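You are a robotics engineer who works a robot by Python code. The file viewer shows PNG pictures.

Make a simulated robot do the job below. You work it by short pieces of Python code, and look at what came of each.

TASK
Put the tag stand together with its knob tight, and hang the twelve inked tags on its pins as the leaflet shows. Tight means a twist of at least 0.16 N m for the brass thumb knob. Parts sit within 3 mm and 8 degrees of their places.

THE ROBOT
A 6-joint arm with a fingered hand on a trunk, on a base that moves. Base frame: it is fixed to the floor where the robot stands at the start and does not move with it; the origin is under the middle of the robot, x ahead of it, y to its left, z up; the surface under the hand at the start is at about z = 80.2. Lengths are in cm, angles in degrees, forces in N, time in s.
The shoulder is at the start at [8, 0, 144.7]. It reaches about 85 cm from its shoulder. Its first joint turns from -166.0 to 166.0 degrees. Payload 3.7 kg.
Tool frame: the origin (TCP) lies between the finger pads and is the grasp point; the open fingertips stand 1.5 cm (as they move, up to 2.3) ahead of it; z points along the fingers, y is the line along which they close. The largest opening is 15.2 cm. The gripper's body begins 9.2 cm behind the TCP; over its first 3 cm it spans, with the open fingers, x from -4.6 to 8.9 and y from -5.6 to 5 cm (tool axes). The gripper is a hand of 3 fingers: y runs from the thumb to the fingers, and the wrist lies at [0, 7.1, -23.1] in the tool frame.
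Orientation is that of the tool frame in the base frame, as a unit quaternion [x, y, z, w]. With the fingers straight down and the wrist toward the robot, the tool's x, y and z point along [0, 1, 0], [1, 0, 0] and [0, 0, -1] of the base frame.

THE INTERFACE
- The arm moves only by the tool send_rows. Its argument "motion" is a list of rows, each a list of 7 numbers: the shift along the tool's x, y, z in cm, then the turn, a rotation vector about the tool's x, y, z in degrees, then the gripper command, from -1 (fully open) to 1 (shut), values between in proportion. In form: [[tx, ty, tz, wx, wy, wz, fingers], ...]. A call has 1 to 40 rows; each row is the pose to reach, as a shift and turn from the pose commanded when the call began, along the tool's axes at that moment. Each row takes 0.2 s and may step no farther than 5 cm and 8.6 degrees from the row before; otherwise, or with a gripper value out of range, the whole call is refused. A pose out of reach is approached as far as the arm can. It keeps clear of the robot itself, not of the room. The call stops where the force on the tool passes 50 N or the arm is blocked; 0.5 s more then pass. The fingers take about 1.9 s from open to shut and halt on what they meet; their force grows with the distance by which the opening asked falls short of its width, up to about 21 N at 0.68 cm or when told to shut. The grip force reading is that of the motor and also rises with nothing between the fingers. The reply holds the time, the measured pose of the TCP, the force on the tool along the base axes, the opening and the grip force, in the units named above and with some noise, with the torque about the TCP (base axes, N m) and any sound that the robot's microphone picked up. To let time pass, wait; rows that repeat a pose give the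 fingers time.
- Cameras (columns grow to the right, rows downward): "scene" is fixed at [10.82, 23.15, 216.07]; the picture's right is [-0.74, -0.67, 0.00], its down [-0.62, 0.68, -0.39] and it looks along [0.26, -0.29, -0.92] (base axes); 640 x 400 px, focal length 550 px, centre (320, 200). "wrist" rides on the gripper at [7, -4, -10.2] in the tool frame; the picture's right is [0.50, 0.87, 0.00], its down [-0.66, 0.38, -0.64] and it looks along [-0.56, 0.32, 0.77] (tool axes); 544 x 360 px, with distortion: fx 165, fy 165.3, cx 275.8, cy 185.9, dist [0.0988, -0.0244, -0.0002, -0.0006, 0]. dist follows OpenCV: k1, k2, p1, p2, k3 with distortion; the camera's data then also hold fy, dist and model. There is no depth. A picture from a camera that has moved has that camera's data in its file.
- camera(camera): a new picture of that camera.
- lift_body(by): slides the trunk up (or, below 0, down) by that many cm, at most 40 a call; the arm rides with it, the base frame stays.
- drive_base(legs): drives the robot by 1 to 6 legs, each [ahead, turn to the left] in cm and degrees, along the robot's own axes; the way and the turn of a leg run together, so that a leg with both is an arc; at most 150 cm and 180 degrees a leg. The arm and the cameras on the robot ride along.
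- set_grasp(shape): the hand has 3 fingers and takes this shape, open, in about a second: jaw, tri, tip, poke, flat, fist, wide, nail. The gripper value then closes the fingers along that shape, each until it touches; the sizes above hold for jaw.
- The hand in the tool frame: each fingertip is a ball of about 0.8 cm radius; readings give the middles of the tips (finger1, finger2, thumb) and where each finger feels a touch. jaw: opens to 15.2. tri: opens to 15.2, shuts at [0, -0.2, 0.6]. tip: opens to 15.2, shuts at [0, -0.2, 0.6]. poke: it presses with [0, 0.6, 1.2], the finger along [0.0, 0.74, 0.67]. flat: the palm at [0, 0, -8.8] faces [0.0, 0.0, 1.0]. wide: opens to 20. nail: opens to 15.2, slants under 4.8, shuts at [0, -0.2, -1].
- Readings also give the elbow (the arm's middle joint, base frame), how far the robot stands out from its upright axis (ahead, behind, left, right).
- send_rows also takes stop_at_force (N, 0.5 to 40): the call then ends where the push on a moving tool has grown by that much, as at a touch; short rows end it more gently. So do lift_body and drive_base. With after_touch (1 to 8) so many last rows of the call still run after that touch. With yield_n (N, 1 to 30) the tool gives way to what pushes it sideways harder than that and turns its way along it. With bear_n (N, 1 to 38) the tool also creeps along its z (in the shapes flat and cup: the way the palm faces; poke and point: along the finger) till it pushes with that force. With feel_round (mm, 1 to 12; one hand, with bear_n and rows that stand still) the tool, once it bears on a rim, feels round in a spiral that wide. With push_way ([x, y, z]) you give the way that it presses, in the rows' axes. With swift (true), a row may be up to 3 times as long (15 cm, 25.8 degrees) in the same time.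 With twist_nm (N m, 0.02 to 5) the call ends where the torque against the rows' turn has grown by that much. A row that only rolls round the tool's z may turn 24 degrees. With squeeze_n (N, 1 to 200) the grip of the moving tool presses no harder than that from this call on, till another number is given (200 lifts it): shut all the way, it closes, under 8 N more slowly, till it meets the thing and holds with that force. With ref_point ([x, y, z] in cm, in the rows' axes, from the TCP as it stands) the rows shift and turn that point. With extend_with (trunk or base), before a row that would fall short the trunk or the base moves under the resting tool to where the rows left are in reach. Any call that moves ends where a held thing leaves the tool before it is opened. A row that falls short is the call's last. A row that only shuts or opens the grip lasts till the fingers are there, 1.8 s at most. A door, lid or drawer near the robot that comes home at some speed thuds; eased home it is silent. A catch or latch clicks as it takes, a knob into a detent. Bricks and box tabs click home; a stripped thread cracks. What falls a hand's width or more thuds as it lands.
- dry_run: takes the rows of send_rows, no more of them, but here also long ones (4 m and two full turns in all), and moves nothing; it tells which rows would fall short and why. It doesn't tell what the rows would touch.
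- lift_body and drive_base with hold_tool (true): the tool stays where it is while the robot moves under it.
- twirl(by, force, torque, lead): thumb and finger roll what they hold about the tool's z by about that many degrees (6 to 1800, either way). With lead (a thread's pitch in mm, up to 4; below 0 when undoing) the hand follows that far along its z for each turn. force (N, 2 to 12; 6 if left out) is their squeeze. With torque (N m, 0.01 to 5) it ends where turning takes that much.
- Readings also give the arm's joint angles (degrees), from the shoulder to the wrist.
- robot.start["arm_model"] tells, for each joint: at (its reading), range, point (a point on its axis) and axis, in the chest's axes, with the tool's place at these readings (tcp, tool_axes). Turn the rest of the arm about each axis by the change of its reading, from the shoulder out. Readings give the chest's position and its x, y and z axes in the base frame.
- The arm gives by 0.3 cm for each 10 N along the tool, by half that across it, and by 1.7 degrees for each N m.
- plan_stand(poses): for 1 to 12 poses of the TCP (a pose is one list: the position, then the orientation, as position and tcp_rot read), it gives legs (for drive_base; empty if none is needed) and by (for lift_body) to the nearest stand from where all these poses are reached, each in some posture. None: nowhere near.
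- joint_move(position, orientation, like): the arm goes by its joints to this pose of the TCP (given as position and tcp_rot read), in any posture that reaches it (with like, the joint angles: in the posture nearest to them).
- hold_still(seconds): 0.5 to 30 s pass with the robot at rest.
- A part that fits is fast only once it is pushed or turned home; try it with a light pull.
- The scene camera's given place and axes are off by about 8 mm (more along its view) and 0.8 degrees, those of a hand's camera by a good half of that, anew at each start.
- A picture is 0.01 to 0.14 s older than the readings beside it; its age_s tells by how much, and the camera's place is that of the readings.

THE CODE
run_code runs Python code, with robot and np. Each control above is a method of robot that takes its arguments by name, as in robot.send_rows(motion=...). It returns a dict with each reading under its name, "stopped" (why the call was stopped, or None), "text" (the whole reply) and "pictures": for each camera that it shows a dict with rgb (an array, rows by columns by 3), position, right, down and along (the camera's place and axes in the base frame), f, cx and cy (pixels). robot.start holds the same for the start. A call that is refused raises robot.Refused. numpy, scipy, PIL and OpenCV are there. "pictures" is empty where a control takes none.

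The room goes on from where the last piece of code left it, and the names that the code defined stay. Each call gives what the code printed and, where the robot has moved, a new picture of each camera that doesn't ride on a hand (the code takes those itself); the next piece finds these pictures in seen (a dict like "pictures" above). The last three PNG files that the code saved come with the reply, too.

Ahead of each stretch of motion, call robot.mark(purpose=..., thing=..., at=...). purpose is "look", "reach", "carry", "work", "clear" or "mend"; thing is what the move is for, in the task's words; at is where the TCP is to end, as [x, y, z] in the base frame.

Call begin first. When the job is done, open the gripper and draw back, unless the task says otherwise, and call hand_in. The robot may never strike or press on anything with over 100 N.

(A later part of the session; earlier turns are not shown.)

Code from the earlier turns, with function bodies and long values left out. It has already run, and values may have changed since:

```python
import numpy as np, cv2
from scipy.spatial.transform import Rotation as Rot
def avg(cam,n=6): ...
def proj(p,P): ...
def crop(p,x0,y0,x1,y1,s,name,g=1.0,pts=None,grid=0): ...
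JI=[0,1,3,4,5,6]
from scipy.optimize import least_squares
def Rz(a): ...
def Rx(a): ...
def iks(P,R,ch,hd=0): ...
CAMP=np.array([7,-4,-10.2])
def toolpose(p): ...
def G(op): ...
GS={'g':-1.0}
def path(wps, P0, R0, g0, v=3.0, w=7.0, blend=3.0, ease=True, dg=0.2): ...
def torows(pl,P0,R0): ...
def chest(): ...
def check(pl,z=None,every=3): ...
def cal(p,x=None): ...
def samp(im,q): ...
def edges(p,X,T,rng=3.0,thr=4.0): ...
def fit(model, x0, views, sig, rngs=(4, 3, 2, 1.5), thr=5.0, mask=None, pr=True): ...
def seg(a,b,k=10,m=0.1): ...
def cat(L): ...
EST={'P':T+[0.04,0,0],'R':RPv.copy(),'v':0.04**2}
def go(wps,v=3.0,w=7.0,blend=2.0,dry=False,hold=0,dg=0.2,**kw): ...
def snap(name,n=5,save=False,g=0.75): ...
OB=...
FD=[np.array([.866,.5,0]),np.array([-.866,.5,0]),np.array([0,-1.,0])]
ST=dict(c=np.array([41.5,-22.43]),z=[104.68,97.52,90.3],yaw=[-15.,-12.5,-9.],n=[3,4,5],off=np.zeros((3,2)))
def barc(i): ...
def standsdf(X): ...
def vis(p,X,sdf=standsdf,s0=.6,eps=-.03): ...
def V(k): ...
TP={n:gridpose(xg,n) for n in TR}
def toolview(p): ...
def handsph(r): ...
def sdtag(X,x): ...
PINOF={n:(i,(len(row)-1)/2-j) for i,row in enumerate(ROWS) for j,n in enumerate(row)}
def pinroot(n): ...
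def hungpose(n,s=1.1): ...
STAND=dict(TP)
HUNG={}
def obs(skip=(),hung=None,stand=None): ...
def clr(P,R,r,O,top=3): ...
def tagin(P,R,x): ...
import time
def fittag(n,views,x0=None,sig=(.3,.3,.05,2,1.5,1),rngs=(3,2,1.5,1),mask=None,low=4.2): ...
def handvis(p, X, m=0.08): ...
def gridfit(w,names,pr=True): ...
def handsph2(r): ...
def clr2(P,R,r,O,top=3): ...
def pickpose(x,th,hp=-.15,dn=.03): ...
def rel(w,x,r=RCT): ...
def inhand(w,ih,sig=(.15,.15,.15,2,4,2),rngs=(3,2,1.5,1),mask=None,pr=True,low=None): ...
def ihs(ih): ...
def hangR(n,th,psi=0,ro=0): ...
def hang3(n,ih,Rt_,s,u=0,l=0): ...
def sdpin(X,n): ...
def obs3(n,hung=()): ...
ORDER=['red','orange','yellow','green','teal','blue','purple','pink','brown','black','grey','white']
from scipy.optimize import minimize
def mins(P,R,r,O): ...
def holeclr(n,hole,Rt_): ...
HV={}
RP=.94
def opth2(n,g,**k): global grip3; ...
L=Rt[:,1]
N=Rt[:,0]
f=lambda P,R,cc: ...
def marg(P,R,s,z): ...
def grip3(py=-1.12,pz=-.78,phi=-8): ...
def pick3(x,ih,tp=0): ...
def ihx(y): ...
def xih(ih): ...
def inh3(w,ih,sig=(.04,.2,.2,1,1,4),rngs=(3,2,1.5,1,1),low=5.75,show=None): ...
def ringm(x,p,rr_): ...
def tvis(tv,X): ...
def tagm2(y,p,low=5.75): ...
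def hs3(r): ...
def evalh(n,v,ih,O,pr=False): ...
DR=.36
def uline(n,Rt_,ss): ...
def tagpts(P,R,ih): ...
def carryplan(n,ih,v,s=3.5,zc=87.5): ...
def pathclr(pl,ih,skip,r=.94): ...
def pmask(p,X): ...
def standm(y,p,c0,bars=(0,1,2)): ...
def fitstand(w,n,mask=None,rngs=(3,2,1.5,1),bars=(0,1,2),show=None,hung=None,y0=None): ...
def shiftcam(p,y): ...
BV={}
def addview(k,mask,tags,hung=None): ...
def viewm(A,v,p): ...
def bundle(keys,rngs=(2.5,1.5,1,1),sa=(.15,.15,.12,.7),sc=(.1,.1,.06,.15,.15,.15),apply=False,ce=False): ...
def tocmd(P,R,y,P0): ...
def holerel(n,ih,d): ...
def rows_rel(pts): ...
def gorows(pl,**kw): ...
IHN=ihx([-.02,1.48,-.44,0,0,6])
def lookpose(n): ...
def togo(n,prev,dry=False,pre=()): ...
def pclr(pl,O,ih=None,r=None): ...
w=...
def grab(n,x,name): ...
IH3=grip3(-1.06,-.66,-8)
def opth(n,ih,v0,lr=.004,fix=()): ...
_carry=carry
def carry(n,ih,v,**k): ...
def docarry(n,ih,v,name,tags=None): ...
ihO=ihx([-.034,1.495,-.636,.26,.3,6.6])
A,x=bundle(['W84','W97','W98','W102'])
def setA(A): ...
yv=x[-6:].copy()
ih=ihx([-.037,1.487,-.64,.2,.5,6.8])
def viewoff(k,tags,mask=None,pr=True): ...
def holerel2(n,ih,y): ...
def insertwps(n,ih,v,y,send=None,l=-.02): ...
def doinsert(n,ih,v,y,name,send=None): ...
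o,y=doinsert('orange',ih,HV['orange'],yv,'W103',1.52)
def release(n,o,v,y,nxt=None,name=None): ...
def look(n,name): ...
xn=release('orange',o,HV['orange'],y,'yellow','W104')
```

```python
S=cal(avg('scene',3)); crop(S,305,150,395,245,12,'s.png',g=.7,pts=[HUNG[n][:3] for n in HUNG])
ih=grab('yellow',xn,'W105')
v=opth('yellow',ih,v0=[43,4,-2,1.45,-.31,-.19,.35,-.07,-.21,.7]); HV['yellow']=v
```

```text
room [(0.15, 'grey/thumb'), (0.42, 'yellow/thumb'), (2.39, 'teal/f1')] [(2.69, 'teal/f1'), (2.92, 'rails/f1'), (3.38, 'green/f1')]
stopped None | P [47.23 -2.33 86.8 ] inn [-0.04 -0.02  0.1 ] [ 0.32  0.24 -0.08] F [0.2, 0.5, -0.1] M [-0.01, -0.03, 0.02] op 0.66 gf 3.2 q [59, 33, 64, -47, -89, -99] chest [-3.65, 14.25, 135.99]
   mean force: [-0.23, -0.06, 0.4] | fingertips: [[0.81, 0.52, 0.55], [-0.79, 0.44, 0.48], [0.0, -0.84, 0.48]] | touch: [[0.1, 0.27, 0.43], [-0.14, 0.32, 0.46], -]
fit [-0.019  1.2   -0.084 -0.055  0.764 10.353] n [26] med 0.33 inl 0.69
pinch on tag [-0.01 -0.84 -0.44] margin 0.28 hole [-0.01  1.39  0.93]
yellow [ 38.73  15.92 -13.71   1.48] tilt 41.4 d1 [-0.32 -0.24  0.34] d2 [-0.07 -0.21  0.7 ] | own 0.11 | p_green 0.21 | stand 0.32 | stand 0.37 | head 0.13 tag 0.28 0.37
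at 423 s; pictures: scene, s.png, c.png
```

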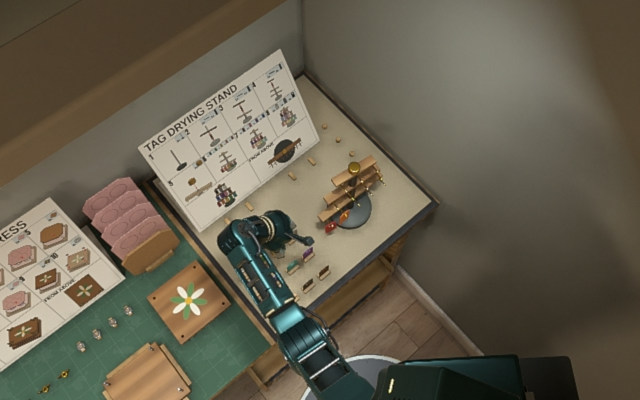

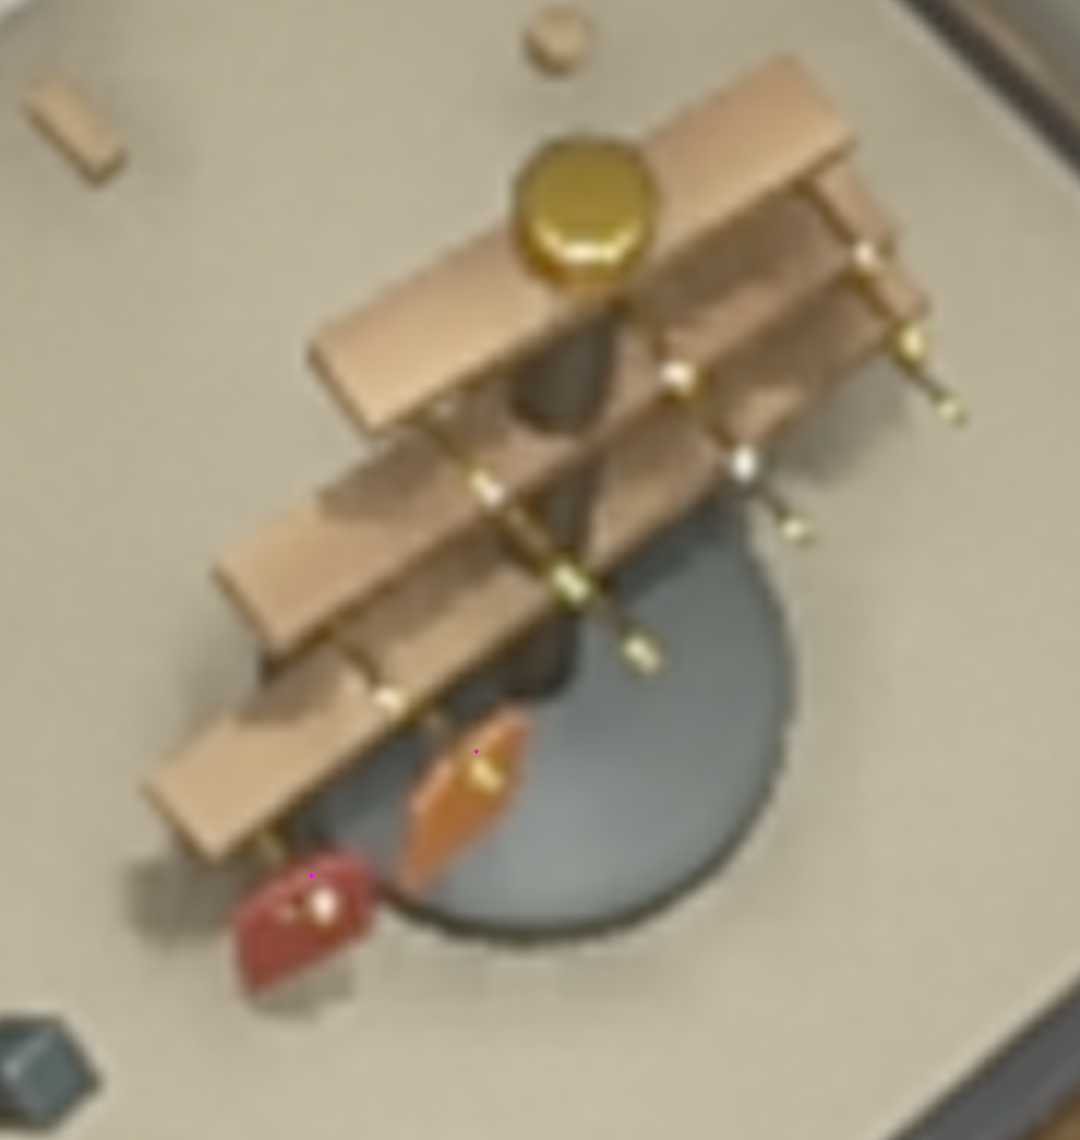

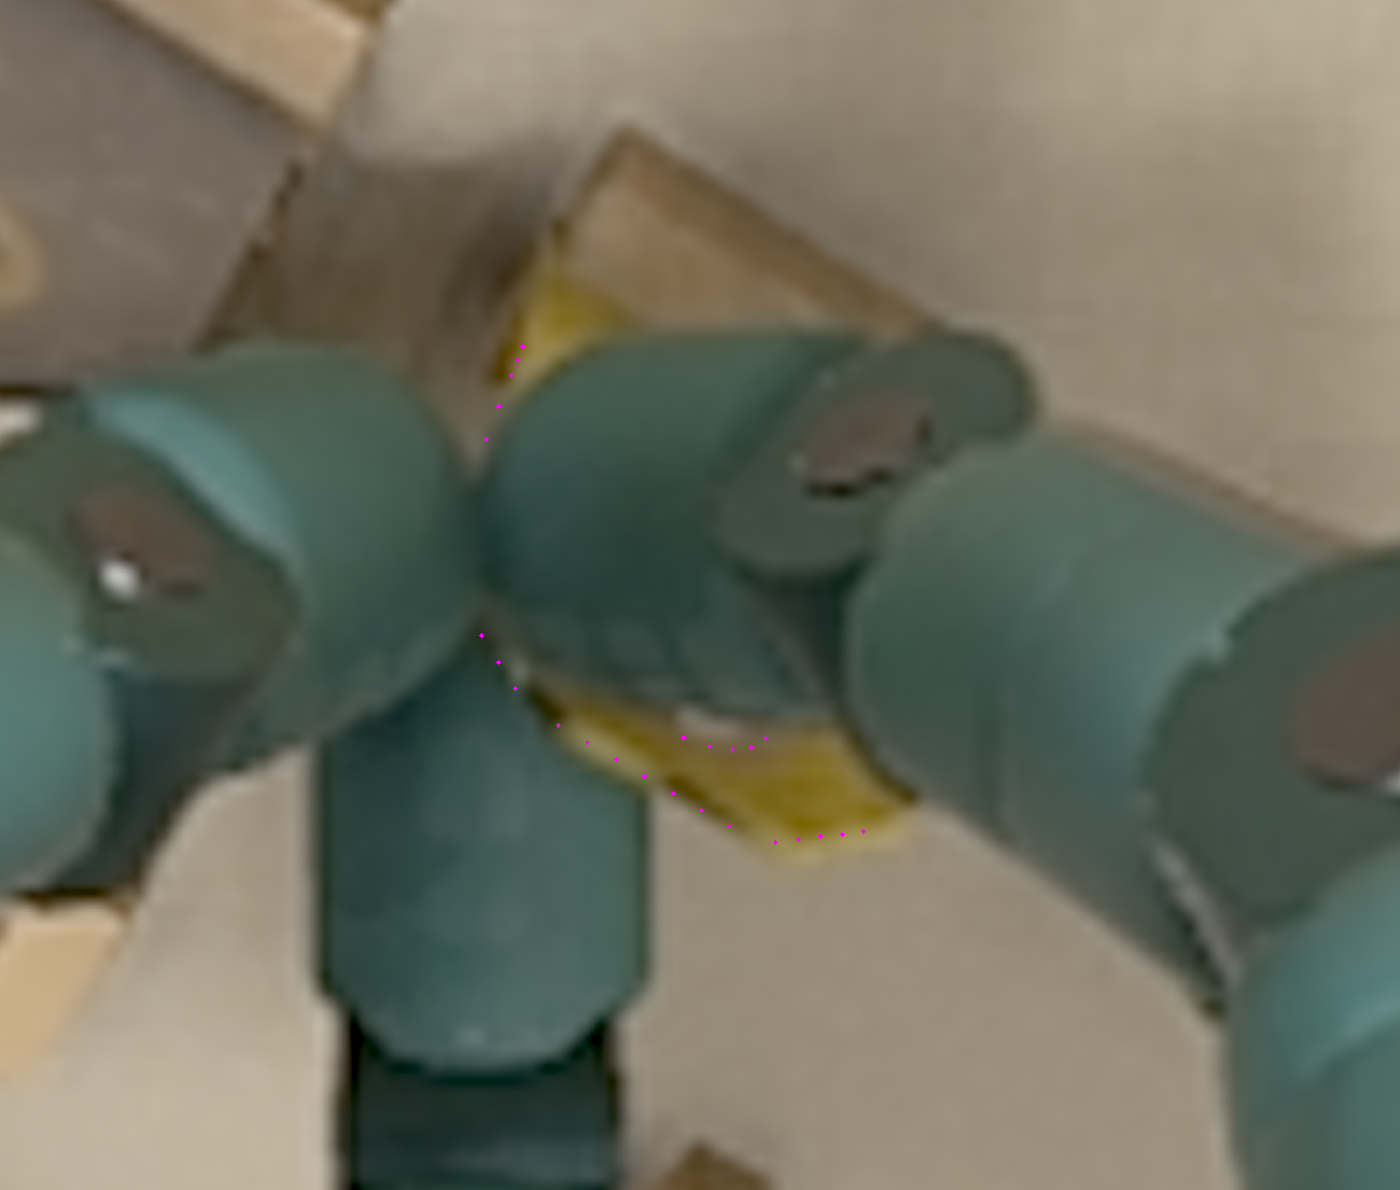

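```python
def tagm3(y,p,low=5.75):
    c,R=ihx(y); f=lambda u,a,z:c+R@np.array([u,a,z]); P=[(-1.6,-.8),(-.8,0),(.8,0),(1.6,-.8)]
    inner=[seg(f(-.075,*a),f(-.075,*b),k,.13) for a,b,k in zip(P[:-1],P[1:],(5,7,5))]
    return cat([tagm2(y,p,low)]+inner)
def inh3(w,ih,sig=(.03,.2,.2,1,1,3),span=.36,low=5.75,show=None,**k):
    tv=toolview(w); y0=xih(ih); im=tv['rgb'].astype(np.float32)
    def score(y):
        X,T=tagm3(y,tv,low); q=proj(tv,X); t=proj(tv,X+T*.01)-q; t/=np.linalg.norm(t,axis=1)[:,None]; n=np.c_[-t[:,1],t[:,0]]
        g=np.linalg.norm(samp(im,(q+n*.5)[:,None])-samp(im,(q-n*.5)[:,None]),axis=2)[:,0]; ok=tvis(tv,X)
        return np.sqrt(g[ok]).sum()/(ok.sum()+6)
    ds=np.arange(-span,span+.001,.04); Sx=np.array([[score(y0+[0,a,b,0,0,0]) for b in ds] for a in ds]); i,j=np.unravel_index(Sx.argmax(),Sx.shape)
    y=y0+[0,ds[i],ds[j],0,0,0]; print('grid',np.round([ds[i],ds[j]],2),'score',round(Sx.max(),2))
    y=fit(lambda y,p:tagm3(y,p,low),y,[tv],sig,rngs=(.5,.5,.5),thr=3,mask=tvis,pr=True); ih=ihx(y)
    pp=ih[1].T@(np.array([0,.45,.5])-ih[0]); print('pinch on tag',np.round(pp,2),'margin',round(min(1.6+pp[1],-pp[2],(.8-pp[2]+pp[1])/2**.5),2),'hole',np.round(ih[0]+ih[1]@[0,0,-1.03],2))
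    if show:
        X=tagm3(y,tv,low)[0]; crop(tv,255,140,315,205,18,show,g=.6,pts=X[tvis(tv,X)])
    return ih
for k,lo in(('W96',4.6),('W97',5.75),('W101',4.3),('W102',5.75),('W103',5.75)): inh3(V(k),IHN,low=lo)
ih=inh3(V('W105'),IHN,low=4.3,show='c.png')
w=V('W105'); g=gridfit(w,[n for n in STAND if n!='yellow']); print(np.round(xih(tagin(*toolpose(w['raw']),TP['yellow']+np.r_[g,0,0,0])),2))
```

```text
grid [-0.   -0.04] score 4.85
fit [-0.025  1.445 -0.469  0.426 -0.35   7.827] n [51] med 0.22 inl 0.76
pinch on tag [-0.04 -1.12 -0.82] margin 0.36 hole [-0.03  1.59  0.55]
grid [-0.04 -0.08] score 6.89
fit [-0.021  1.47  -0.499  0.226  0.159  5.653] n [50] med 0.19 inl 0.82
pinch on tag [-0.02 -1.11 -0.89] margin 0.41 hole [-0.02  1.57  0.53]
grid [-0.  -0.2] score 4.81
fit [-0.022  1.481 -0.649  0.387  0.312  7.078] n [57] med 0.24 inl 0.81
pinch on tag [-0.02 -1.16 -1.01] margin 0.44 hole [-0.02  1.61  0.37]
grid [-0.   -0.16] score 7.11
fit [-0.024  1.43  -0.601 -0.715  1.86   6.302] n [59] med 0.32 inl 0.64
pinch on tag [ 0.02 -1.09 -0.99] margin 0.49 hole [0.01 1.54 0.42]
grid [-0.   -0.12] score 5.77
fit [-0.004  1.545 -0.612  1.179  1.531  5.075] n [62] med 0.12 inl 0.87
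pinch on tag [ 0.   -1.19 -1.01] margin 0.41 hole [0.03 1.64 0.41]
grid [-0.16  0.28] score 4.54
fit [-0.019  1.361 -0.164 -0.669  0.362  5.409] n [40] med 0.21 inl 0.72
pinch on tag [-0.   -0.97 -0.58] margin 0.29 hole [-0.01  1.46  0.86]
fit [ 0.008  0.051 -0.081] n [234] med 0.17 inl 0.81
[ 0.05  1.42 -0.16  0.16  0.85  7.86]
at 423 s; pictures: c.png
```

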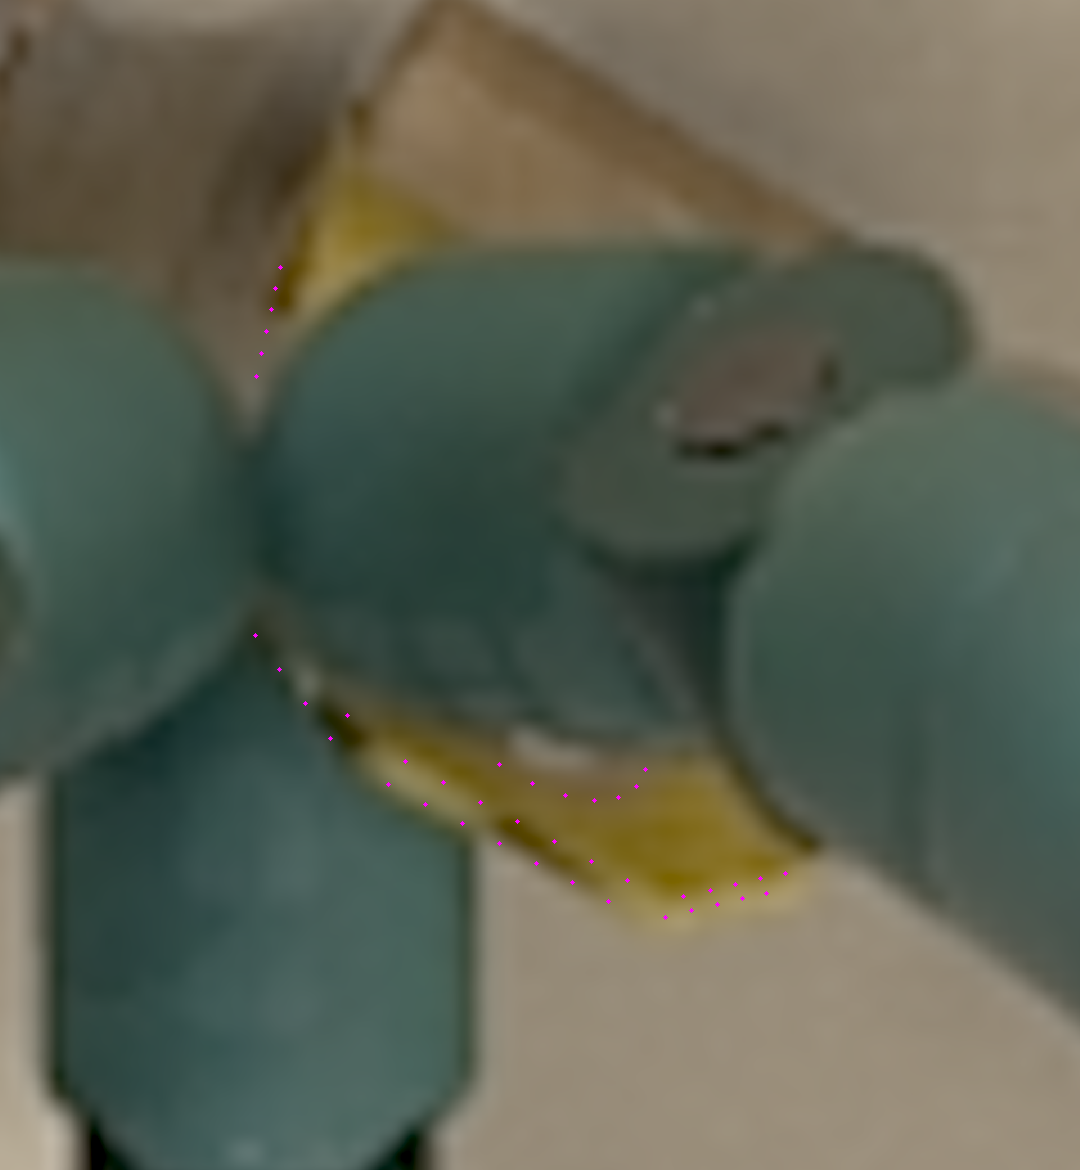

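```python
ih=ihx([-.01,1.39,-.18,0,.4,7]); IH3=grip3(-1.1,-.74,-8)
v=opth('yellow',ih,v0=[41,8,-6,1.45,-.31,-.19,.35,-.07,-.21,.7]); HV['yellow']=v
robot.mark(purpose='carry',thing='yellow tag',at=[float(t) for t in hang3('yellow',ih,hangR('yellow',*v[:3]),v[3])[0]])
r=go([(EST['P']+[0,0,.9],None,None)],v=.5,hold=3)
w=snap('W106',5); ih2=inh3(w,ih,low=4.6,span=.2,show='c.png')
```

```text
yellow [40.52 10.05 -5.18  1.46] tilt 41.5 d1 [-0.28 -0.19  0.33] d2 [-0.08 -0.2   0.7 ] | own 0.14 | stand 0.24 | stand 0.28 | stand 0.33 | head 0.15 tag 0.28 0.4
stopped None | P [47.28 -2.31 87.76] inn [0.14 0.05 0.14] [ 0.2   0.09 -0.06] F [0.0, 1.1, -0.1] M [0.01, 0.01, 0.02] op 0.66 gf 2.5 q [59, 33, 66, -47, -90, -100] chest [-3.65, 14.25, 135.99]
   mean force: [0.25, -0.05, -0.42] | fingertips: [[0.81, 0.52, 0.55], [-0.79, 0.44, 0.48], [0.0, -0.84, 0.48]] | touch: [[0.12, 0.29, 0.5], [-0.08, 0.42, 0.57], -]
grid [ 0.   -0.04] score 4.55
fit [-0.018  1.313 -0.184  0.334  0.439  8.617] n [37] med 0.2 inl 0.76
pinch on tag [-0.02 -0.96 -0.55] margin 0.28 hole [-0.01  1.47  0.83]
at 425 s; pictures: scene, c.png
```

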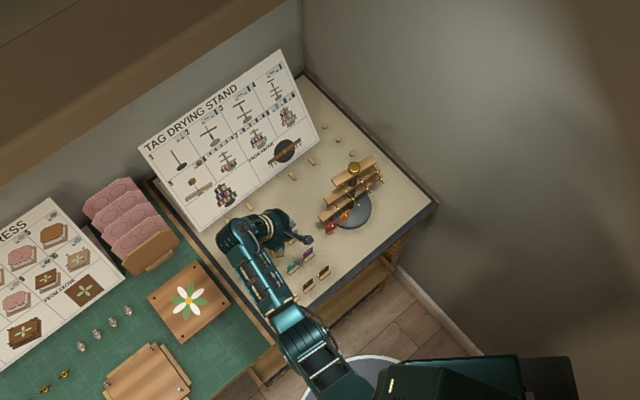

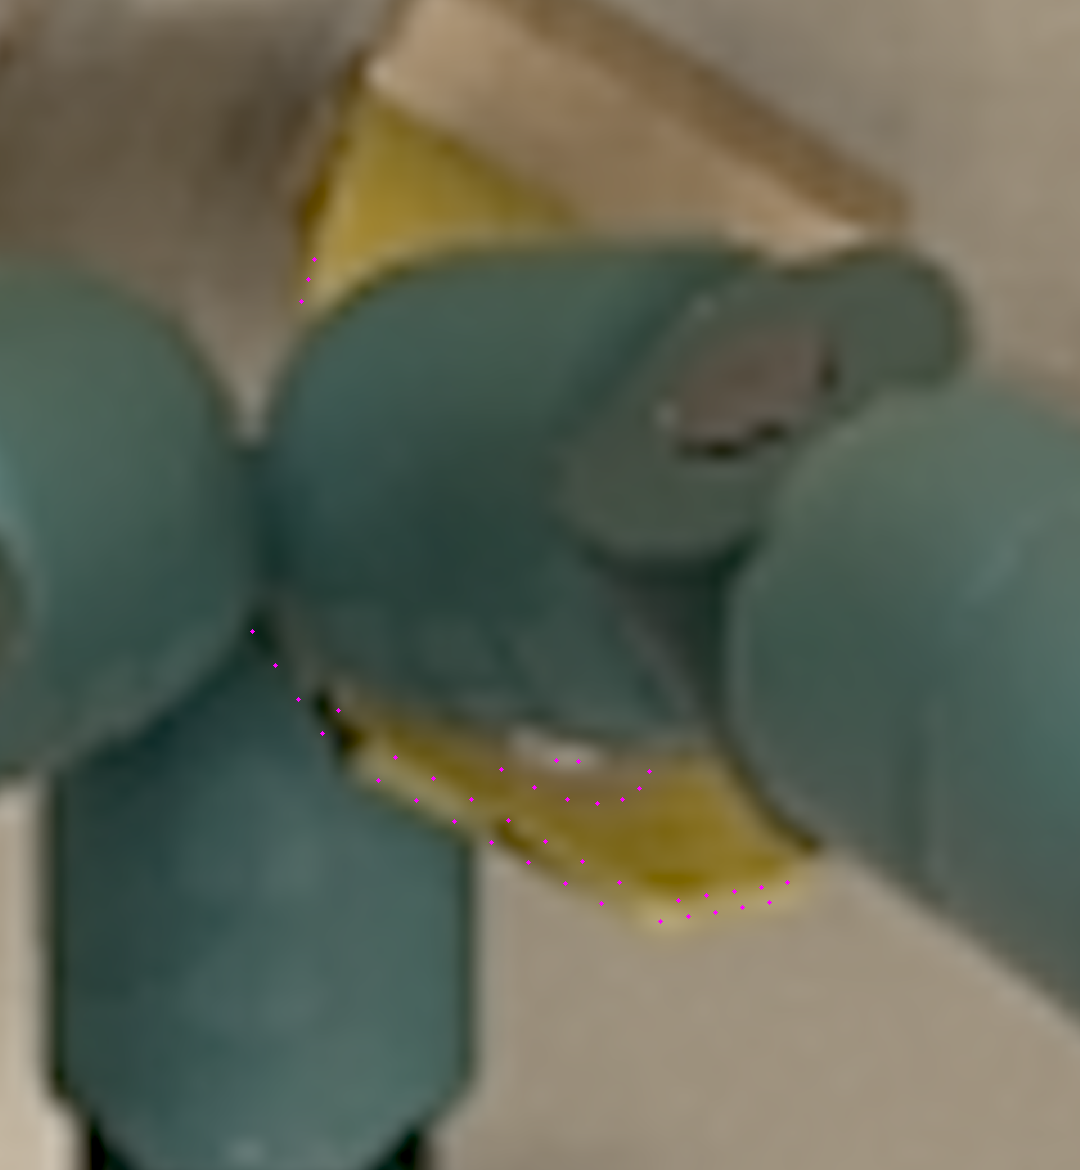

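```python
ih=ihx([-.01,1.35,-.18,0,.4,8])
TE=np.array([[0,y,z] for y in(-1.6,1.6) for z in np.linspace(-5.75,-.8,14)]+[[0,y,-5.75] for y in np.linspace(-1.3,1.3,8)]+[[0,y,z] for y in(-.8,0,.8) for z in(-4.8,-3.8,-2.8,-1.8)])
def tagpts(P,R,ih): return P+(ih[0]+TE@ih[1].T)@R.T
def hs3(r):
    H=handsph2(r); H=H[(H[:,4]<4)]; H=H[(H[:,4]<3)|(H[:,2]>-11)]
    if np.max(r)<1.1:
        for i in range(3):
            j=np.where(H[:,4]==i)[0][:6]; H[j,2]-=.1*(1-np.arange(6)/6)
    return H
HC,HO=hs3([RP,RP,.86]),hs3([RP+DR]*3)
def obs3(n,hung=()):
    i,k=PINOF[n]; o={'stand':standsdf,'own':lambda X:sdpin(X,n),'wall':OB['wall']}
    for m,(j,l) in PINOF.items():
        if m!=n and j in(i,i-1) and -1.6<l-k<2.6: o['p_'+m]=(lambda X,m=m:sdpin(X,m))
    for m in hung:
        j,l=PINOF[m]
        if m!=n and j==i and abs(l-k)<2.1: o[m]=(lambda X,x=HUNG.get(m,hungpose(m,1.7)):sdtag(X,x))
    return o
def stat(n,v,ih,O):
    Rt_=hangR(n,*v[:3]); P,R=hang3(n,ih,Rt_,v[3],.04); X=HC[:,:3]@R.T+P; T=tagpts(P,R,ih); Rb=pinroot(n)[1]
    m={k:(f(X)-HC[:,3]).min() for k,f in O.items()}; m.update({'T_'+k:f(T).min()-.075 for k,f in O.items() if k!='own'})
    t=np.arccos(Rt_[:,0]@Rb[:,0]); m['head']=1.95-.06-v[3]-.44*np.sin(t); m['hole']=.44*np.cos(t)-.075*np.sin(t)-.2075+.04
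    return m,np.degrees(t)
def search(n,ih,ros,psis=(0,15),th0=33):
    O=obs3(n,ORDER[:ORDER.index(n)]); O.pop('wall'); out={}
    for ro in ros:
        best=None
        for ps in psis:
            g=lambda y:[th0+y[0]*10,ps+y[1]*10,ro,1.5+y[2]*.3]
            f=lambda y:np.log(np.exp(-np.array(list(stat(n,g(y),ih,O)[0].values()))/.03).sum())*.03
            s=minimize(f,np.zeros(3),method='Nelder-Mead',options=dict(maxfev=90,initial_simplex=np.vstack([np.zeros(3),np.eye(3)*.5])))
            if best is None or s.fun<best[0]: best=(s.fun,g(s.x))
        v=best[1]; m,t=stat(n,v,ih,O); P,R=hang3(n,ih,hangR(n,*v[:3]),v[3]); c,h=chest(); out[ro]=v
        print(n,np.round(v,2),'tilt %.0f'%t,[(k,round(float(x),2)) for k,x in sorted(m.items(),key=lambda a:a[1])[:5]],[np.round(q[JI]).astype(int).tolist() for q in iks(P,R,c,h) if q[5]<0])
    return out
xo=hungpose('orange',1.7); xo[3]+=27; HUNG['orange']=xo
t0=time.time(); SY=search('yellow',ih,(-45,-30,0,20,30,38,46,55,65)); print(time.time()-t0)
```

```text
yellow [ 26.33   0.35 -45.     1.92] tilt 26 [('p_green', -0.52), ('stand', -0.44), ('head', -0.23), ('T_orange', -0.07), ('p_pink', -0.06)] []
yellow [ 23.88  27.29 -30.     2.35] tilt 36 [('p_pink', -0.73), ('head', -0.71), ('p_green', -0.69), ('stand', -0.65), ('own', -0.28)] []
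yellow [23.79 -3.33  0.    2.09] tilt 24 [('p_purple', -0.43), ('stand', -0.38), ('head', -0.38), ('hole', 0.2), ('own', 0.23)] [[92, 23, 85, -30, -64, -112]]
yellow [ 43.92 -29.52  20.     1.75] tilt 51 [('head', -0.2), ('own', -0.2), ('T_stand', -0.15), ('stand', -0.13), ('p_purple', 0.03)] [[75, 22, 71, -74, -83, -48]]
yellow [20.23 16.17 30.    1.72] tilt 26 [('head', -0.02), ('T_stand', -0.01), ('p_blue', 0.0), ('p_pink', 0.03), ('stand', 0.13)] [[84, 12, 87, -63, -43, -96]]
yellow [19.91 22.56 38.    1.64] tilt 30 [('head', 0.03), ('T_stand', 0.04), ('p_blue', 0.06), ('p_pink', 0.08), ('own', 0.12)] [[84, 9, 86, -77, -36, -83]]
yellow [11.84 25.24 46.    1.56] tilt 28 [('head', 0.13), ('stand', 0.14), ('own', 0.14), ('T_stand', 0.16), ('hole', 0.19)] [[81, 9, 80, -97, -38, -72]]
yellow [11.77 20.52 55.    1.62] tilt 24 [('own', 0.08), ('head', 0.1), ('stand', 0.11), ('T_stand', 0.14), ('hole', 0.21)] [[77, 12, 68, -114, -53, -55]]
yellow [18.01 15.9  65.    1.7 ] tilt 24 [('own', 0.0), ('head', 0.01), ('stand', 0.03), ('T_p_green', 0.09), ('T_stand', 0.11)] [[73, 20, 47, -122, -75, -37]]
9.848599433898926
at 425 s; pictures: none, as the robot has not moved
```

```python
def hs3(r):
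    H=handsph2(r); H=H[(H[:,4]<3)|(H[:,2]>-12.5)]
    if np.max(r)<1.1:
        for i in range(3):
            j=np.where(H[:,4]==i)[0][:6]; H[j,2]-=.1*(1-np.arange(6)/6)
    H[:,3]+=np.interp(-H[:,2],[1.2,4.3,8],[0,.1,.3]); return H
HC,HO=hs3([RP,RP,.86]),hs3([RP+DR]*3)
_stat=stat
def stat(n,v,ih,O):
    m,t=_stat(n,v,ih,O); m['T_stand']+=.2; return m,t
SY=search('yellow',ih,(38,42,45,48,52),psis=(22,),th0=14)
def relplan(n,ih,v,dn=None,pr=True):
    # optimise the opening shift d1 and the lift-off d2 for the held pose v
    O=obs3(n,ORDER[:ORDER.index(n)]); O.pop('wall'); a,Rb=pinroot(n); Rt_=hangR(n,*v[:3]); P,R=hang3(n,ih,Rt_,v[3],.04); K=list(O)
    mm=lambda d:np.array([(f(HO[:,:3]@R.T+P+Rb@d)-HO[:,3]).min() for f in O.values()])
    xs=[np.r_[a+Rb@[-v[3],0,-.2]+Q@[0,0,1.03],Rot.from_matrix(Q).as_euler('ZYX',degrees=True)] for Q in(Rb@Rz(v[1]),Rb@Rz(v[1]+15),Rb@Rz(v[1])@Rx(-v[2]*.6),Rb@Rz(v[1])@Rx(v[2]*.6))]
    def parts(y):
        d1,d2=y[:3],y[3:]; b=P+Rb@(d1+d2)+R@(FD[1]*(RP+DR)+[0,0,.6]); line=b+np.outer(np.linspace(0,2,9),-Rb[:,0])
        return [mm(d1),mm(d1+d2/2),mm(d1+d2),mm(d1+d2+[-1,0,.1]),np.array([sdtag(line,x).min()-.9 for x in xs])]
    y0=np.array([-.25,-.15,.3,-.08,-.15,.75])
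    f=lambda y:np.log(np.exp(-np.minimum(np.concatenate(parts(y)),.6)/.04).sum())*.04+.012*(((y-y0)/.3)**2).sum()
    s=minimize(f,y0,method='BFGS',options=dict(maxiter=20,eps=1e-3)); p=parts(s.x)
    if pr: print('d1',np.round(s.x[:3],2),'d2',np.round(s.x[3:],2),['%s %.2f'%(K[m.argmin()],m.min()) for m in p[:4]],np.round(p[4],2))
    return np.r_[v[:4],s.x]
for ro in(42,45,48): relplan('yellow',ih,SY[ro])
v=SY[45]; P,R=hang3('yellow',ih,hangR('yellow',*v[:3]),v[3]); H=handsph(.94); X=H[:,:3]@R.T+P
print(clr(P,R,.94,obs(skip=['yellow']),8)); print('cam',np.round(P+R@CAMP,1),'wrist',np.round(P+R@[0,7.1,-23.1],1))
```

```text
yellow [21.59 24.18 38.    1.62] tilt 32 [('head', 0.04), ('T_stand', 0.05), ('p_blue', 0.07), ('p_pink', 0.09), ('own', 0.11)] [[86, 9, 86, -76, -33, -83]]
yellow [20.15 26.04 42.    1.54] tilt 32 [('own', 0.09), ('head', 0.11), ('p_pink', 0.14), ('hole', 0.16), ('T_stand', 0.18)] [[85, 8, 84, -87, -32, -74]]
yellow [12.63 26.78 45.    1.54] tilt 29 [('head', 0.14), ('own', 0.15), ('stand', 0.15), ('hole', 0.18), ('p_pink', 0.19)] [[83, 9, 82, -95, -35, -74]]
yellow [11.13 28.25 48.    1.53] tilt 30 [('head', 0.14), ('own', 0.15), ('stand', 0.16), ('hole', 0.18), ('T_stand', 0.22)] [[82, 8, 80, -103, -35, -67]]
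yellow [ 9.88 26.05 52.    1.54] tilt 28 [('own', 0.13), ('head', 0.14), ('stand', 0.16), ('hole', 0.19), ('T_stand', 0.19)] [[80, 9, 75, -112, -42, -60]]
d1 [-0.89 -0.17  0.41] d2 [-0.4  -0.18  0.86] ['p_pink 0.55', 'p_pink 0.55', 'p_pink 0.57', 'p_blue 1.34'] [0.78 0.78 0.56 0.6 ]
d1 [-0.92  0.4   0.38] d2 [-0.58  0.09  0.9 ] ['p_pink 0.53', 'p_pink 0.56', 'p_blue 0.51', 'p_blue 1.17'] [0.64 0.64 0.72 0.5 ]
d1 [-0.64  0.36  0.52] d2 [-0.29  0.23  0.8 ] ['own 0.55', 'p_pink 0.56', 'p_blue 0.55', 'p_pink 1.03'] [0.67 0.68 0.71 0.53]
[(-0.33, 'stand/f2'), (-0.16, 'pins/f2'), (0.66, 'orange/f2'), (2.46, 'red/f2'), (6.23, 'foot/f1'), (8.23, 'table/f1'), (9.3, 'brown/wrist'), (9.37, 'black/wrist')]
cam [ 28.2 -19.8  99. ] wrist [29.6 -1.4 99.5]
at 425 s; pictures: none, as the robot has not moved
```

```python
def relplan(n,ih,v,pr=True):
    O=obs3(n,ORDER[:ORDER.index(n)]); O.pop('wall'); a,Rb=pinroot(n); Rt_=hangR(n,*v[:3]); P,R=hang3(n,ih,Rt_,v[3],.04); K=list(O); nn=Rb.T@Rt_[:,0]
    mm=lambda d:np.array([(f(HO[:,:3]@R.T+P+Rb@d)-HO[:,3]).min() for f in O.values()])
    sp=min(1.85,v[3]+.44*np.sin(np.radians(v[0])))
    xs=[np.r_[a+Rb@[-sp,0,-.28]+Q@[0,0,1.03],Rot.from_matrix(Q).as_euler('ZYX',degrees=True)] for Q in(Rb@Rz(v[1]),Rb@Rz(v[1]+20),Rb@Rz(v[1])@Rx(-v[2]*.6),Rb@Rz(v[1])@Rx(v[2]*.6))]
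    def parts(y):
        d1,d2=y[:3],y[3:]; b=P+Rb@(d1+d2)+R@(FD[1]*(RP+DR)+[0,0,.6]); line=b+np.outer(np.linspace(0,2,9),-Rb[:,0])
        return [mm(d1),mm(d1+d2/2),mm(d1+d2),mm(d1+d2+[-1,0,.1]),np.array([sdtag(line,x).min()-.85 for x in xs])]
    y0=np.array([-.22,-.15,.3,-.06,-.15,.75])
    f=lambda y:np.log(np.exp(-np.minimum(np.concatenate(parts(y)),.45)/.04).sum())*.04+.015*(((y-y0)/.3)**2).sum()+20*min(0,nn@y[:3]+.22)**2+20*min(0,y[0]+.3)**2+20*min(0,y[3]+.12)**2
    s=minimize(f,y0,method='BFGS',options=dict(maxiter=20,eps=1e-3)); p=parts(s.x)
    if pr: print('d1',np.round(s.x[:3],2),'d2',np.round(s.x[3:],2),['%s %.2f'%(K[m.argmin()],m.min()) for m in p[:4]],np.round(p[4],2))
    return np.r_[v[:4],s.x]
v=relplan('yellow',ih,[13,26,45,1.54]); HV['yellow']=v
wps,vv=carry('yellow',ih,v); pl=path(wps,EST['P'],EST['R'],GS['g'],vv,7,2,True,.2); pclr(pl,obs(skip=['yellow']),ih,.94); check(pl,every=2)
```

```text
d1 [-0.31  0.48  0.44] d2 [-0.12  0.41  0.45] ['own 0.27', 'p_blue 0.31', 'p_blue 0.28', 'p_blue 0.72'] [0.4  0.44 0.59 0.32]
hand 1.15:grey/thumb 1.69:grey/thumb 2.84:grey/thumb 4.52:grey/thumb 5.57:grey/f2 5.14:purple/f1 5.25:purple/f1 4.97:red/thumb 5.12:red/f2 4.72:pins/f2 4.03:pins/f2 3.64:orange/f2 3.11:pins/f2 2.76:pins/f2 1.91:pins/f2 1.31:pins/f2 1.09:pins/f2
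tag -0.09:rails 0.69:rails 1.87:grey 1.60:grey 2.34:grey 2.31:purple 0.50:purple 1.82:purple 2.85:pins 3.31:pins 2.99:orange 3.25:pins 2.83:foot 2.51:foot 2.14:pins 1.83:pins 1.75:pins
ik ok True q5 [-90, -93, -93, -82, -66, -50, -35, -32, -33] q3 [66, 72, 87, 101, 109, 105, 95, 89, 87]
0 [47.3 -2.3 88. ] [[59, 33, 66, -47, -90, -101]] elbow [ 15.  -4. 109.]
2 [46.9 -2.4 90.4] [[59, 32, 72, -48, -94, -105]] elbow [ 15.  -4. 109.]
4 [44.5 -3.4 93.3] [[59, 26, 88, -53, -94, -111]] elbow [ 14.  -1. 107.]
6 [39.9 -5.9 93.6] [[60, 12, 102, -60, -83, -111]] elbow [ 10.   5. 103.]
8 [35.5 -8.6 93.8] [[63, 0, 109, -68, -67, -105]] elbow [  6.  11. 102.]
10 [ 34.  -13.7  93. ] [[73, -3, 105, -74, -50, -97], [73, -3, 105, 106, 50, 83]] elbow [  5.  13. 102.]
12 [ 33.4 -19.4  92. ] [[83, -1, 96, -84, -36, -85], [83, -1, 96, 96, 36, 95]] elbow [  5.  11. 102.]
14 [ 34.3 -21.8  91.5] [[86, 3, 89, -92, -32, -76], [86, 3, 89, 88, 32, 104]] elbow [  5.   9. 102.]
16 [ 35.3 -22.   91.5] [[85, 4, 88, -93, -33, -75], [85, 4, 88, 87, 33, 105]] elbow [  5.   8. 102.]
at 425 s; pictures: none, as the robot has not moved
```

```python
def carry(n,ih,v,zc=None,**k):
    zc=87.7+abs(v[2])*.016 if zc is None else zc
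    wps,vv=_carry(n,ih,v,zc=zc,**k); P0=EST['P']; wps[1]=(np.r_[P0[:2],wps[1][0][2]]-N*1.2-L*.4,wps[1][1],None)
    wps[0]=(P0+[0,0,max(.5,82.75-tagpts(P0,EST['R'],ih)[:,2].min())],wps[0][1],None); return wps,vv
def docarry(n,ih,v,name,tags=None,**k):
    wps,vv=carry(n,ih,v,**k); pl=path(wps,EST['P'],EST['R'],GS['g'],vv,7,2,True,.2); O=obs(skip=[n]); ok=pclr(pl,O,ih,.94)>-1
    m=min(clr2(P,R,.94,O,1)[0][0] for P,R,g in pl[2:]); mt=min(min(f(tagpts(P,R,ih)).min() for f in O.values()) for P,R,g in pl[2:])
    t=robot.dry_run(motion=torows(pl,EST['P'],EST['R']))['text']; ok&='every row is in reach' in t
    if m<.6 or mt<.6 or not ok: print('NOT MOVED',m,mt,t); return None,None
    robot.mark(purpose='carry',thing=n+' tag',at=[float(t) for t in hang3(n,ih,hangR(n,*v[:3]),v[3])[0]])
    r=go(wps,v=vv,blend=2); STAND.pop(n)
    w=snap(name,6,True); ih2=inh3(w,ih,show='c.png',span=.12); y=viewoff(name,list(STAND)); holerel2(n,ih2,y); return ih2,y
ih2,y=docarry('yellow',ih,v,'W107')
```

```text
hand 1.17:grey/thumb 1.99:grey/thumb 3.71:grey/thumb 5.54:grey/thumb 6.42:grey/f2 5.92:purple/f1 5.72:red/thumb 5.50:red/thumb 5.49:red/f2 4.99:red/f2 4.31:pins/f2 3.74:orange/f2 3.17:pins/f2 2.75:pins/f2 1.90:pins/f2 1.30:pins/f2 1.09:pins/f2
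tag -0.07:rails 1.14:rails 1.75:grey 2.13:grey 2.93:grey 2.43:purple 1.29:purple 2.47:red 2.72:pins 3.29:pins 2.83:pins 3.03:pins 2.94:foot 2.53:foot 2.13:pins 1.82:pins 1.75:pins
ik ok True q5 [-90, -94, -94, -82, -66, -50, -35, -32, -33] q3 [66, 75, 90, 104, 110, 105, 96, 89, 87]
stopped None | P [ 35.17 -21.93  91.54] inn [-0.12  0.03 -0.  ] [ 0.01 -0.11 -0.15] F [0.8, 0.0, -0.7] M [-0.02, -0.02, 0.01] op 0.66 gf 2.9 q [85, 4, 88, -93, -33, -76] chest [-3.65, 14.24, 135.99]
   fingertips: [[0.81, 0.52, 0.55], [-0.79, 0.44, 0.48], [0.0, -0.84, 0.48]] | touch: [[0.08, 0.29, 0.54], [-0.07, 0.28, 0.48], -]
grid [0.04 0.  ] score 6.86
fit [-0.005  1.352 -0.189 -0.152  0.354  8.743] n [46] med 0.18 inl 0.83
pinch on tag [ 0.   -1.   -0.54] margin 0.25 hole [0.   1.51 0.83]
W107 true-EST [ 0.11 -0.15  0.    0.04  0.21 -0.01] n 166 med 0.2
hole s,left,up [ 4.69 -0.11  0.05]
at 428 s; pictures: scene, W107.png, c.png
```

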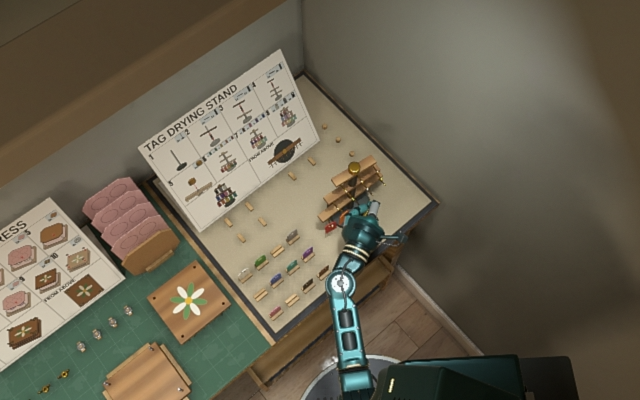

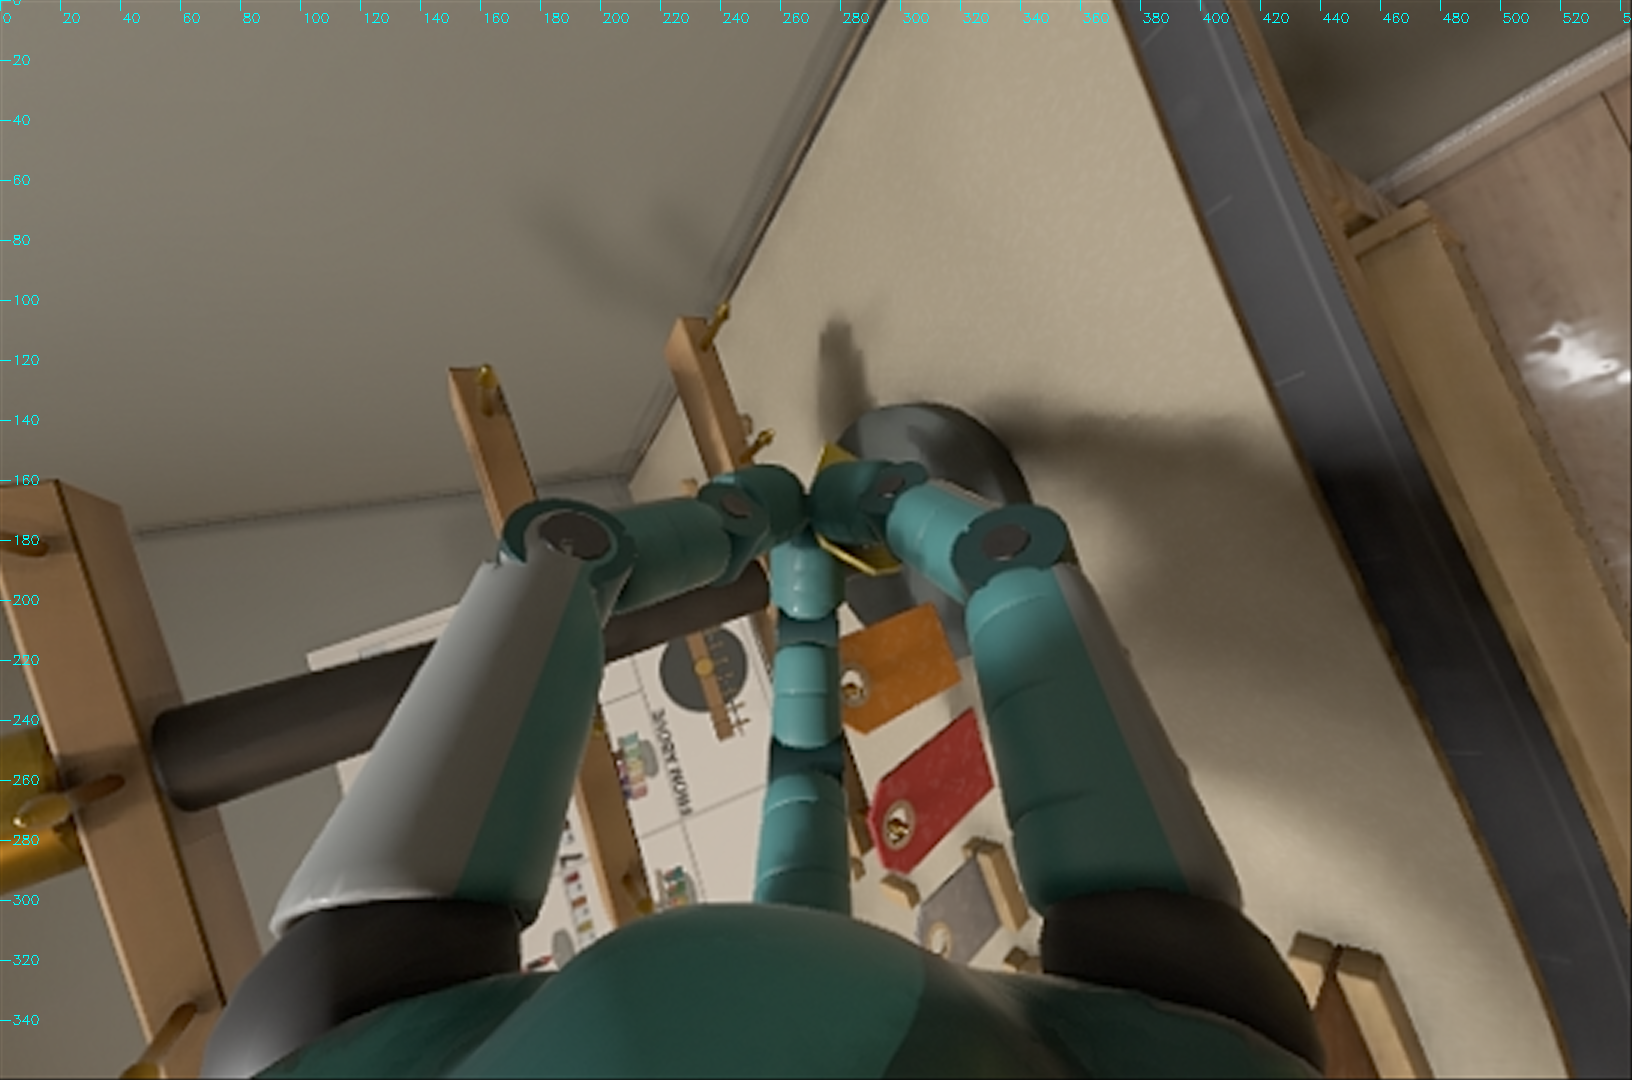

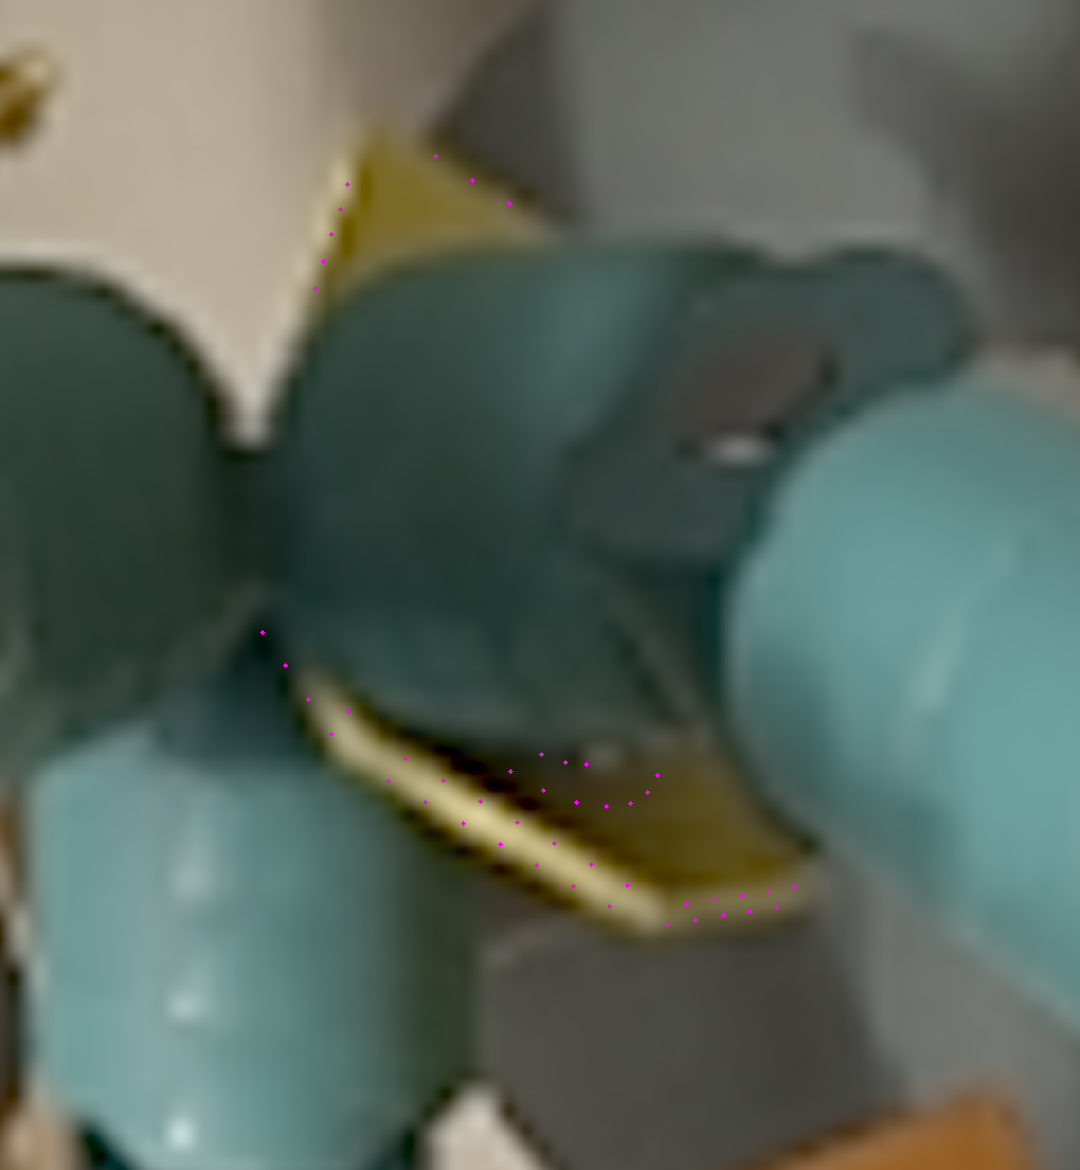

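```python
A,x=bundle(['W84','W97','W98','W102','W103','W107']); setA(A); y=x[-6:].copy()
ih=ihx([-.01,1.345,-.187,0,.4,8.5]); o=holerel2('yellow',ih,y)
def cline(n,Rt_,s):
    a,Rb=pinroot(n); f=lambda z:-holeclr(n,a+Rb@[-s,z[0],z[1]],Rt_)[0]+.3*(z@z)
    r_=minimize(f,np.zeros(2),method='Nelder-Mead',options=dict(initial_simplex=[[0,0],[.08,0],[0,.08]],maxfev=80)); return r_.x,-r_.fun
def insertwps(n,ih,v,y,send=None,l=-.1):
    Rt_=hangR(n,*v[:3]); t=np.arccos(Rt_[:,0]@pinroot(n)[1][:,0]); k=.44*np.sin(t); P0=EST['P'].copy(); send=v[3] if send is None else send
    (z1,m1),(z2,m2)=cline(n,Rt_,1.95+k+.05),cline(n,Rt_,1.95-k-.03)
    pts=[(3.2,*z1),(1.95+k,*z1),(max(1.95-k,send+.05),*z2),(send,*z2)]; print(np.round(pts,2).tolist(),round(m1,2),round(m2,2))
    return [(*tocmd(*hang3(n,ih,Rt_,s,u,l_+l),y,P0),None) for s,l_,u in pts]
def doinsert(n,ih,v,y,name,send=None,l=-.1):
    r=go(insertwps(n,ih,v,y,send,l),v=[.5,.35,.2,.2],blend=1,hold=1,stop_at_force=2.5)
    w=snap(name,6,True); ih2=inh3(w,ih,show='c.png',sig=(.04,.1,.1,2,2,3),span=.12); y=viewoff(name,list(STAND)); holerel2(n,ih2,y); return holerel2(n,ih,y),y
o,y=doinsert('yellow',ih,HV['yellow'],y,'W108',1.52,l=-.07)
```

```text
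[[ 41.35 -22.47 104.67 -15.03]
 [ 41.37 -22.49  97.5  -12.95]
 [ 41.32 -22.51  90.32  -8.8 ]] 
sd [[0.02 0.02 0.02 0.15]
 [0.01 0.01 0.01 0.11]
 [0.01 0.01 0.01 0.07]] cal [ 0. -0.  0. -0.  0.  0.]
W84 [-0.02  0.04 -0.02 -0.06  0.03 -0.21] 559 0.19
W97 [-0.06 -0.13  0.04 -0.12 -0.04  0.12] 473 0.18
W98 [-0.   -0.03  0.04 -0.07  0.11  0.14] 452 0.18
W102 [ 0.05 -0.18  0.01 -0.1   0.19  0.07] 518 0.22
W103 [ 0.06 -0.06  0.01 -0.12 -0.07 -0.01] 544 0.19
W107 [ 0.05 -0.12  0.02  0.02  0.1  -0.12] 168 0.16
hole s,left,up [ 4.76 -0.09  0.07]
[[3.2, -0.08, -0.03], [2.16, -0.08, -0.03], [1.74, 0.05, 0.02], [1.52, 0.05, 0.02]] 0.18 0.14
stopped None | P [ 38.43 -22.28  91.47] inn [ 0.1   0.1  -0.05] [-0.14  0.19 -0.21] F [0.4, -0.4, 0.4] M [0.0, -0.02, 0.01] op 0.66 gf 2.8 q [82, 9, 81, -96, -36, -72] chest [-3.65, 14.25, 135.99]
   fingertips: [[0.81, 0.52, 0.55], [-0.79, 0.44, 0.48], [0.0, -0.84, 0.48]] | touch: [[0.05, 0.31, 0.53], [-0.13, 0.27, 0.47], -]
grid [-0.04  0.04] score 6.58
fit [-0.009  1.342 -0.18  -0.027  0.11   8.46 ] n [44] med 0.15 inl 0.82
pinch on tag [-0.01 -0.98 -0.54] margin 0.25 hole [-0.01  1.49  0.84]
W108 true-EST [ 0.03 -0.06  0.02 -0.1   0.16 -0.1 ] n 162 med 0.18
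hole s,left,up [ 1.5   0.09 -0.01]
hole s,left,up [ 1.51  0.1  -0.01]
at 431 s; pictures: scene, W108.png, c.png
```

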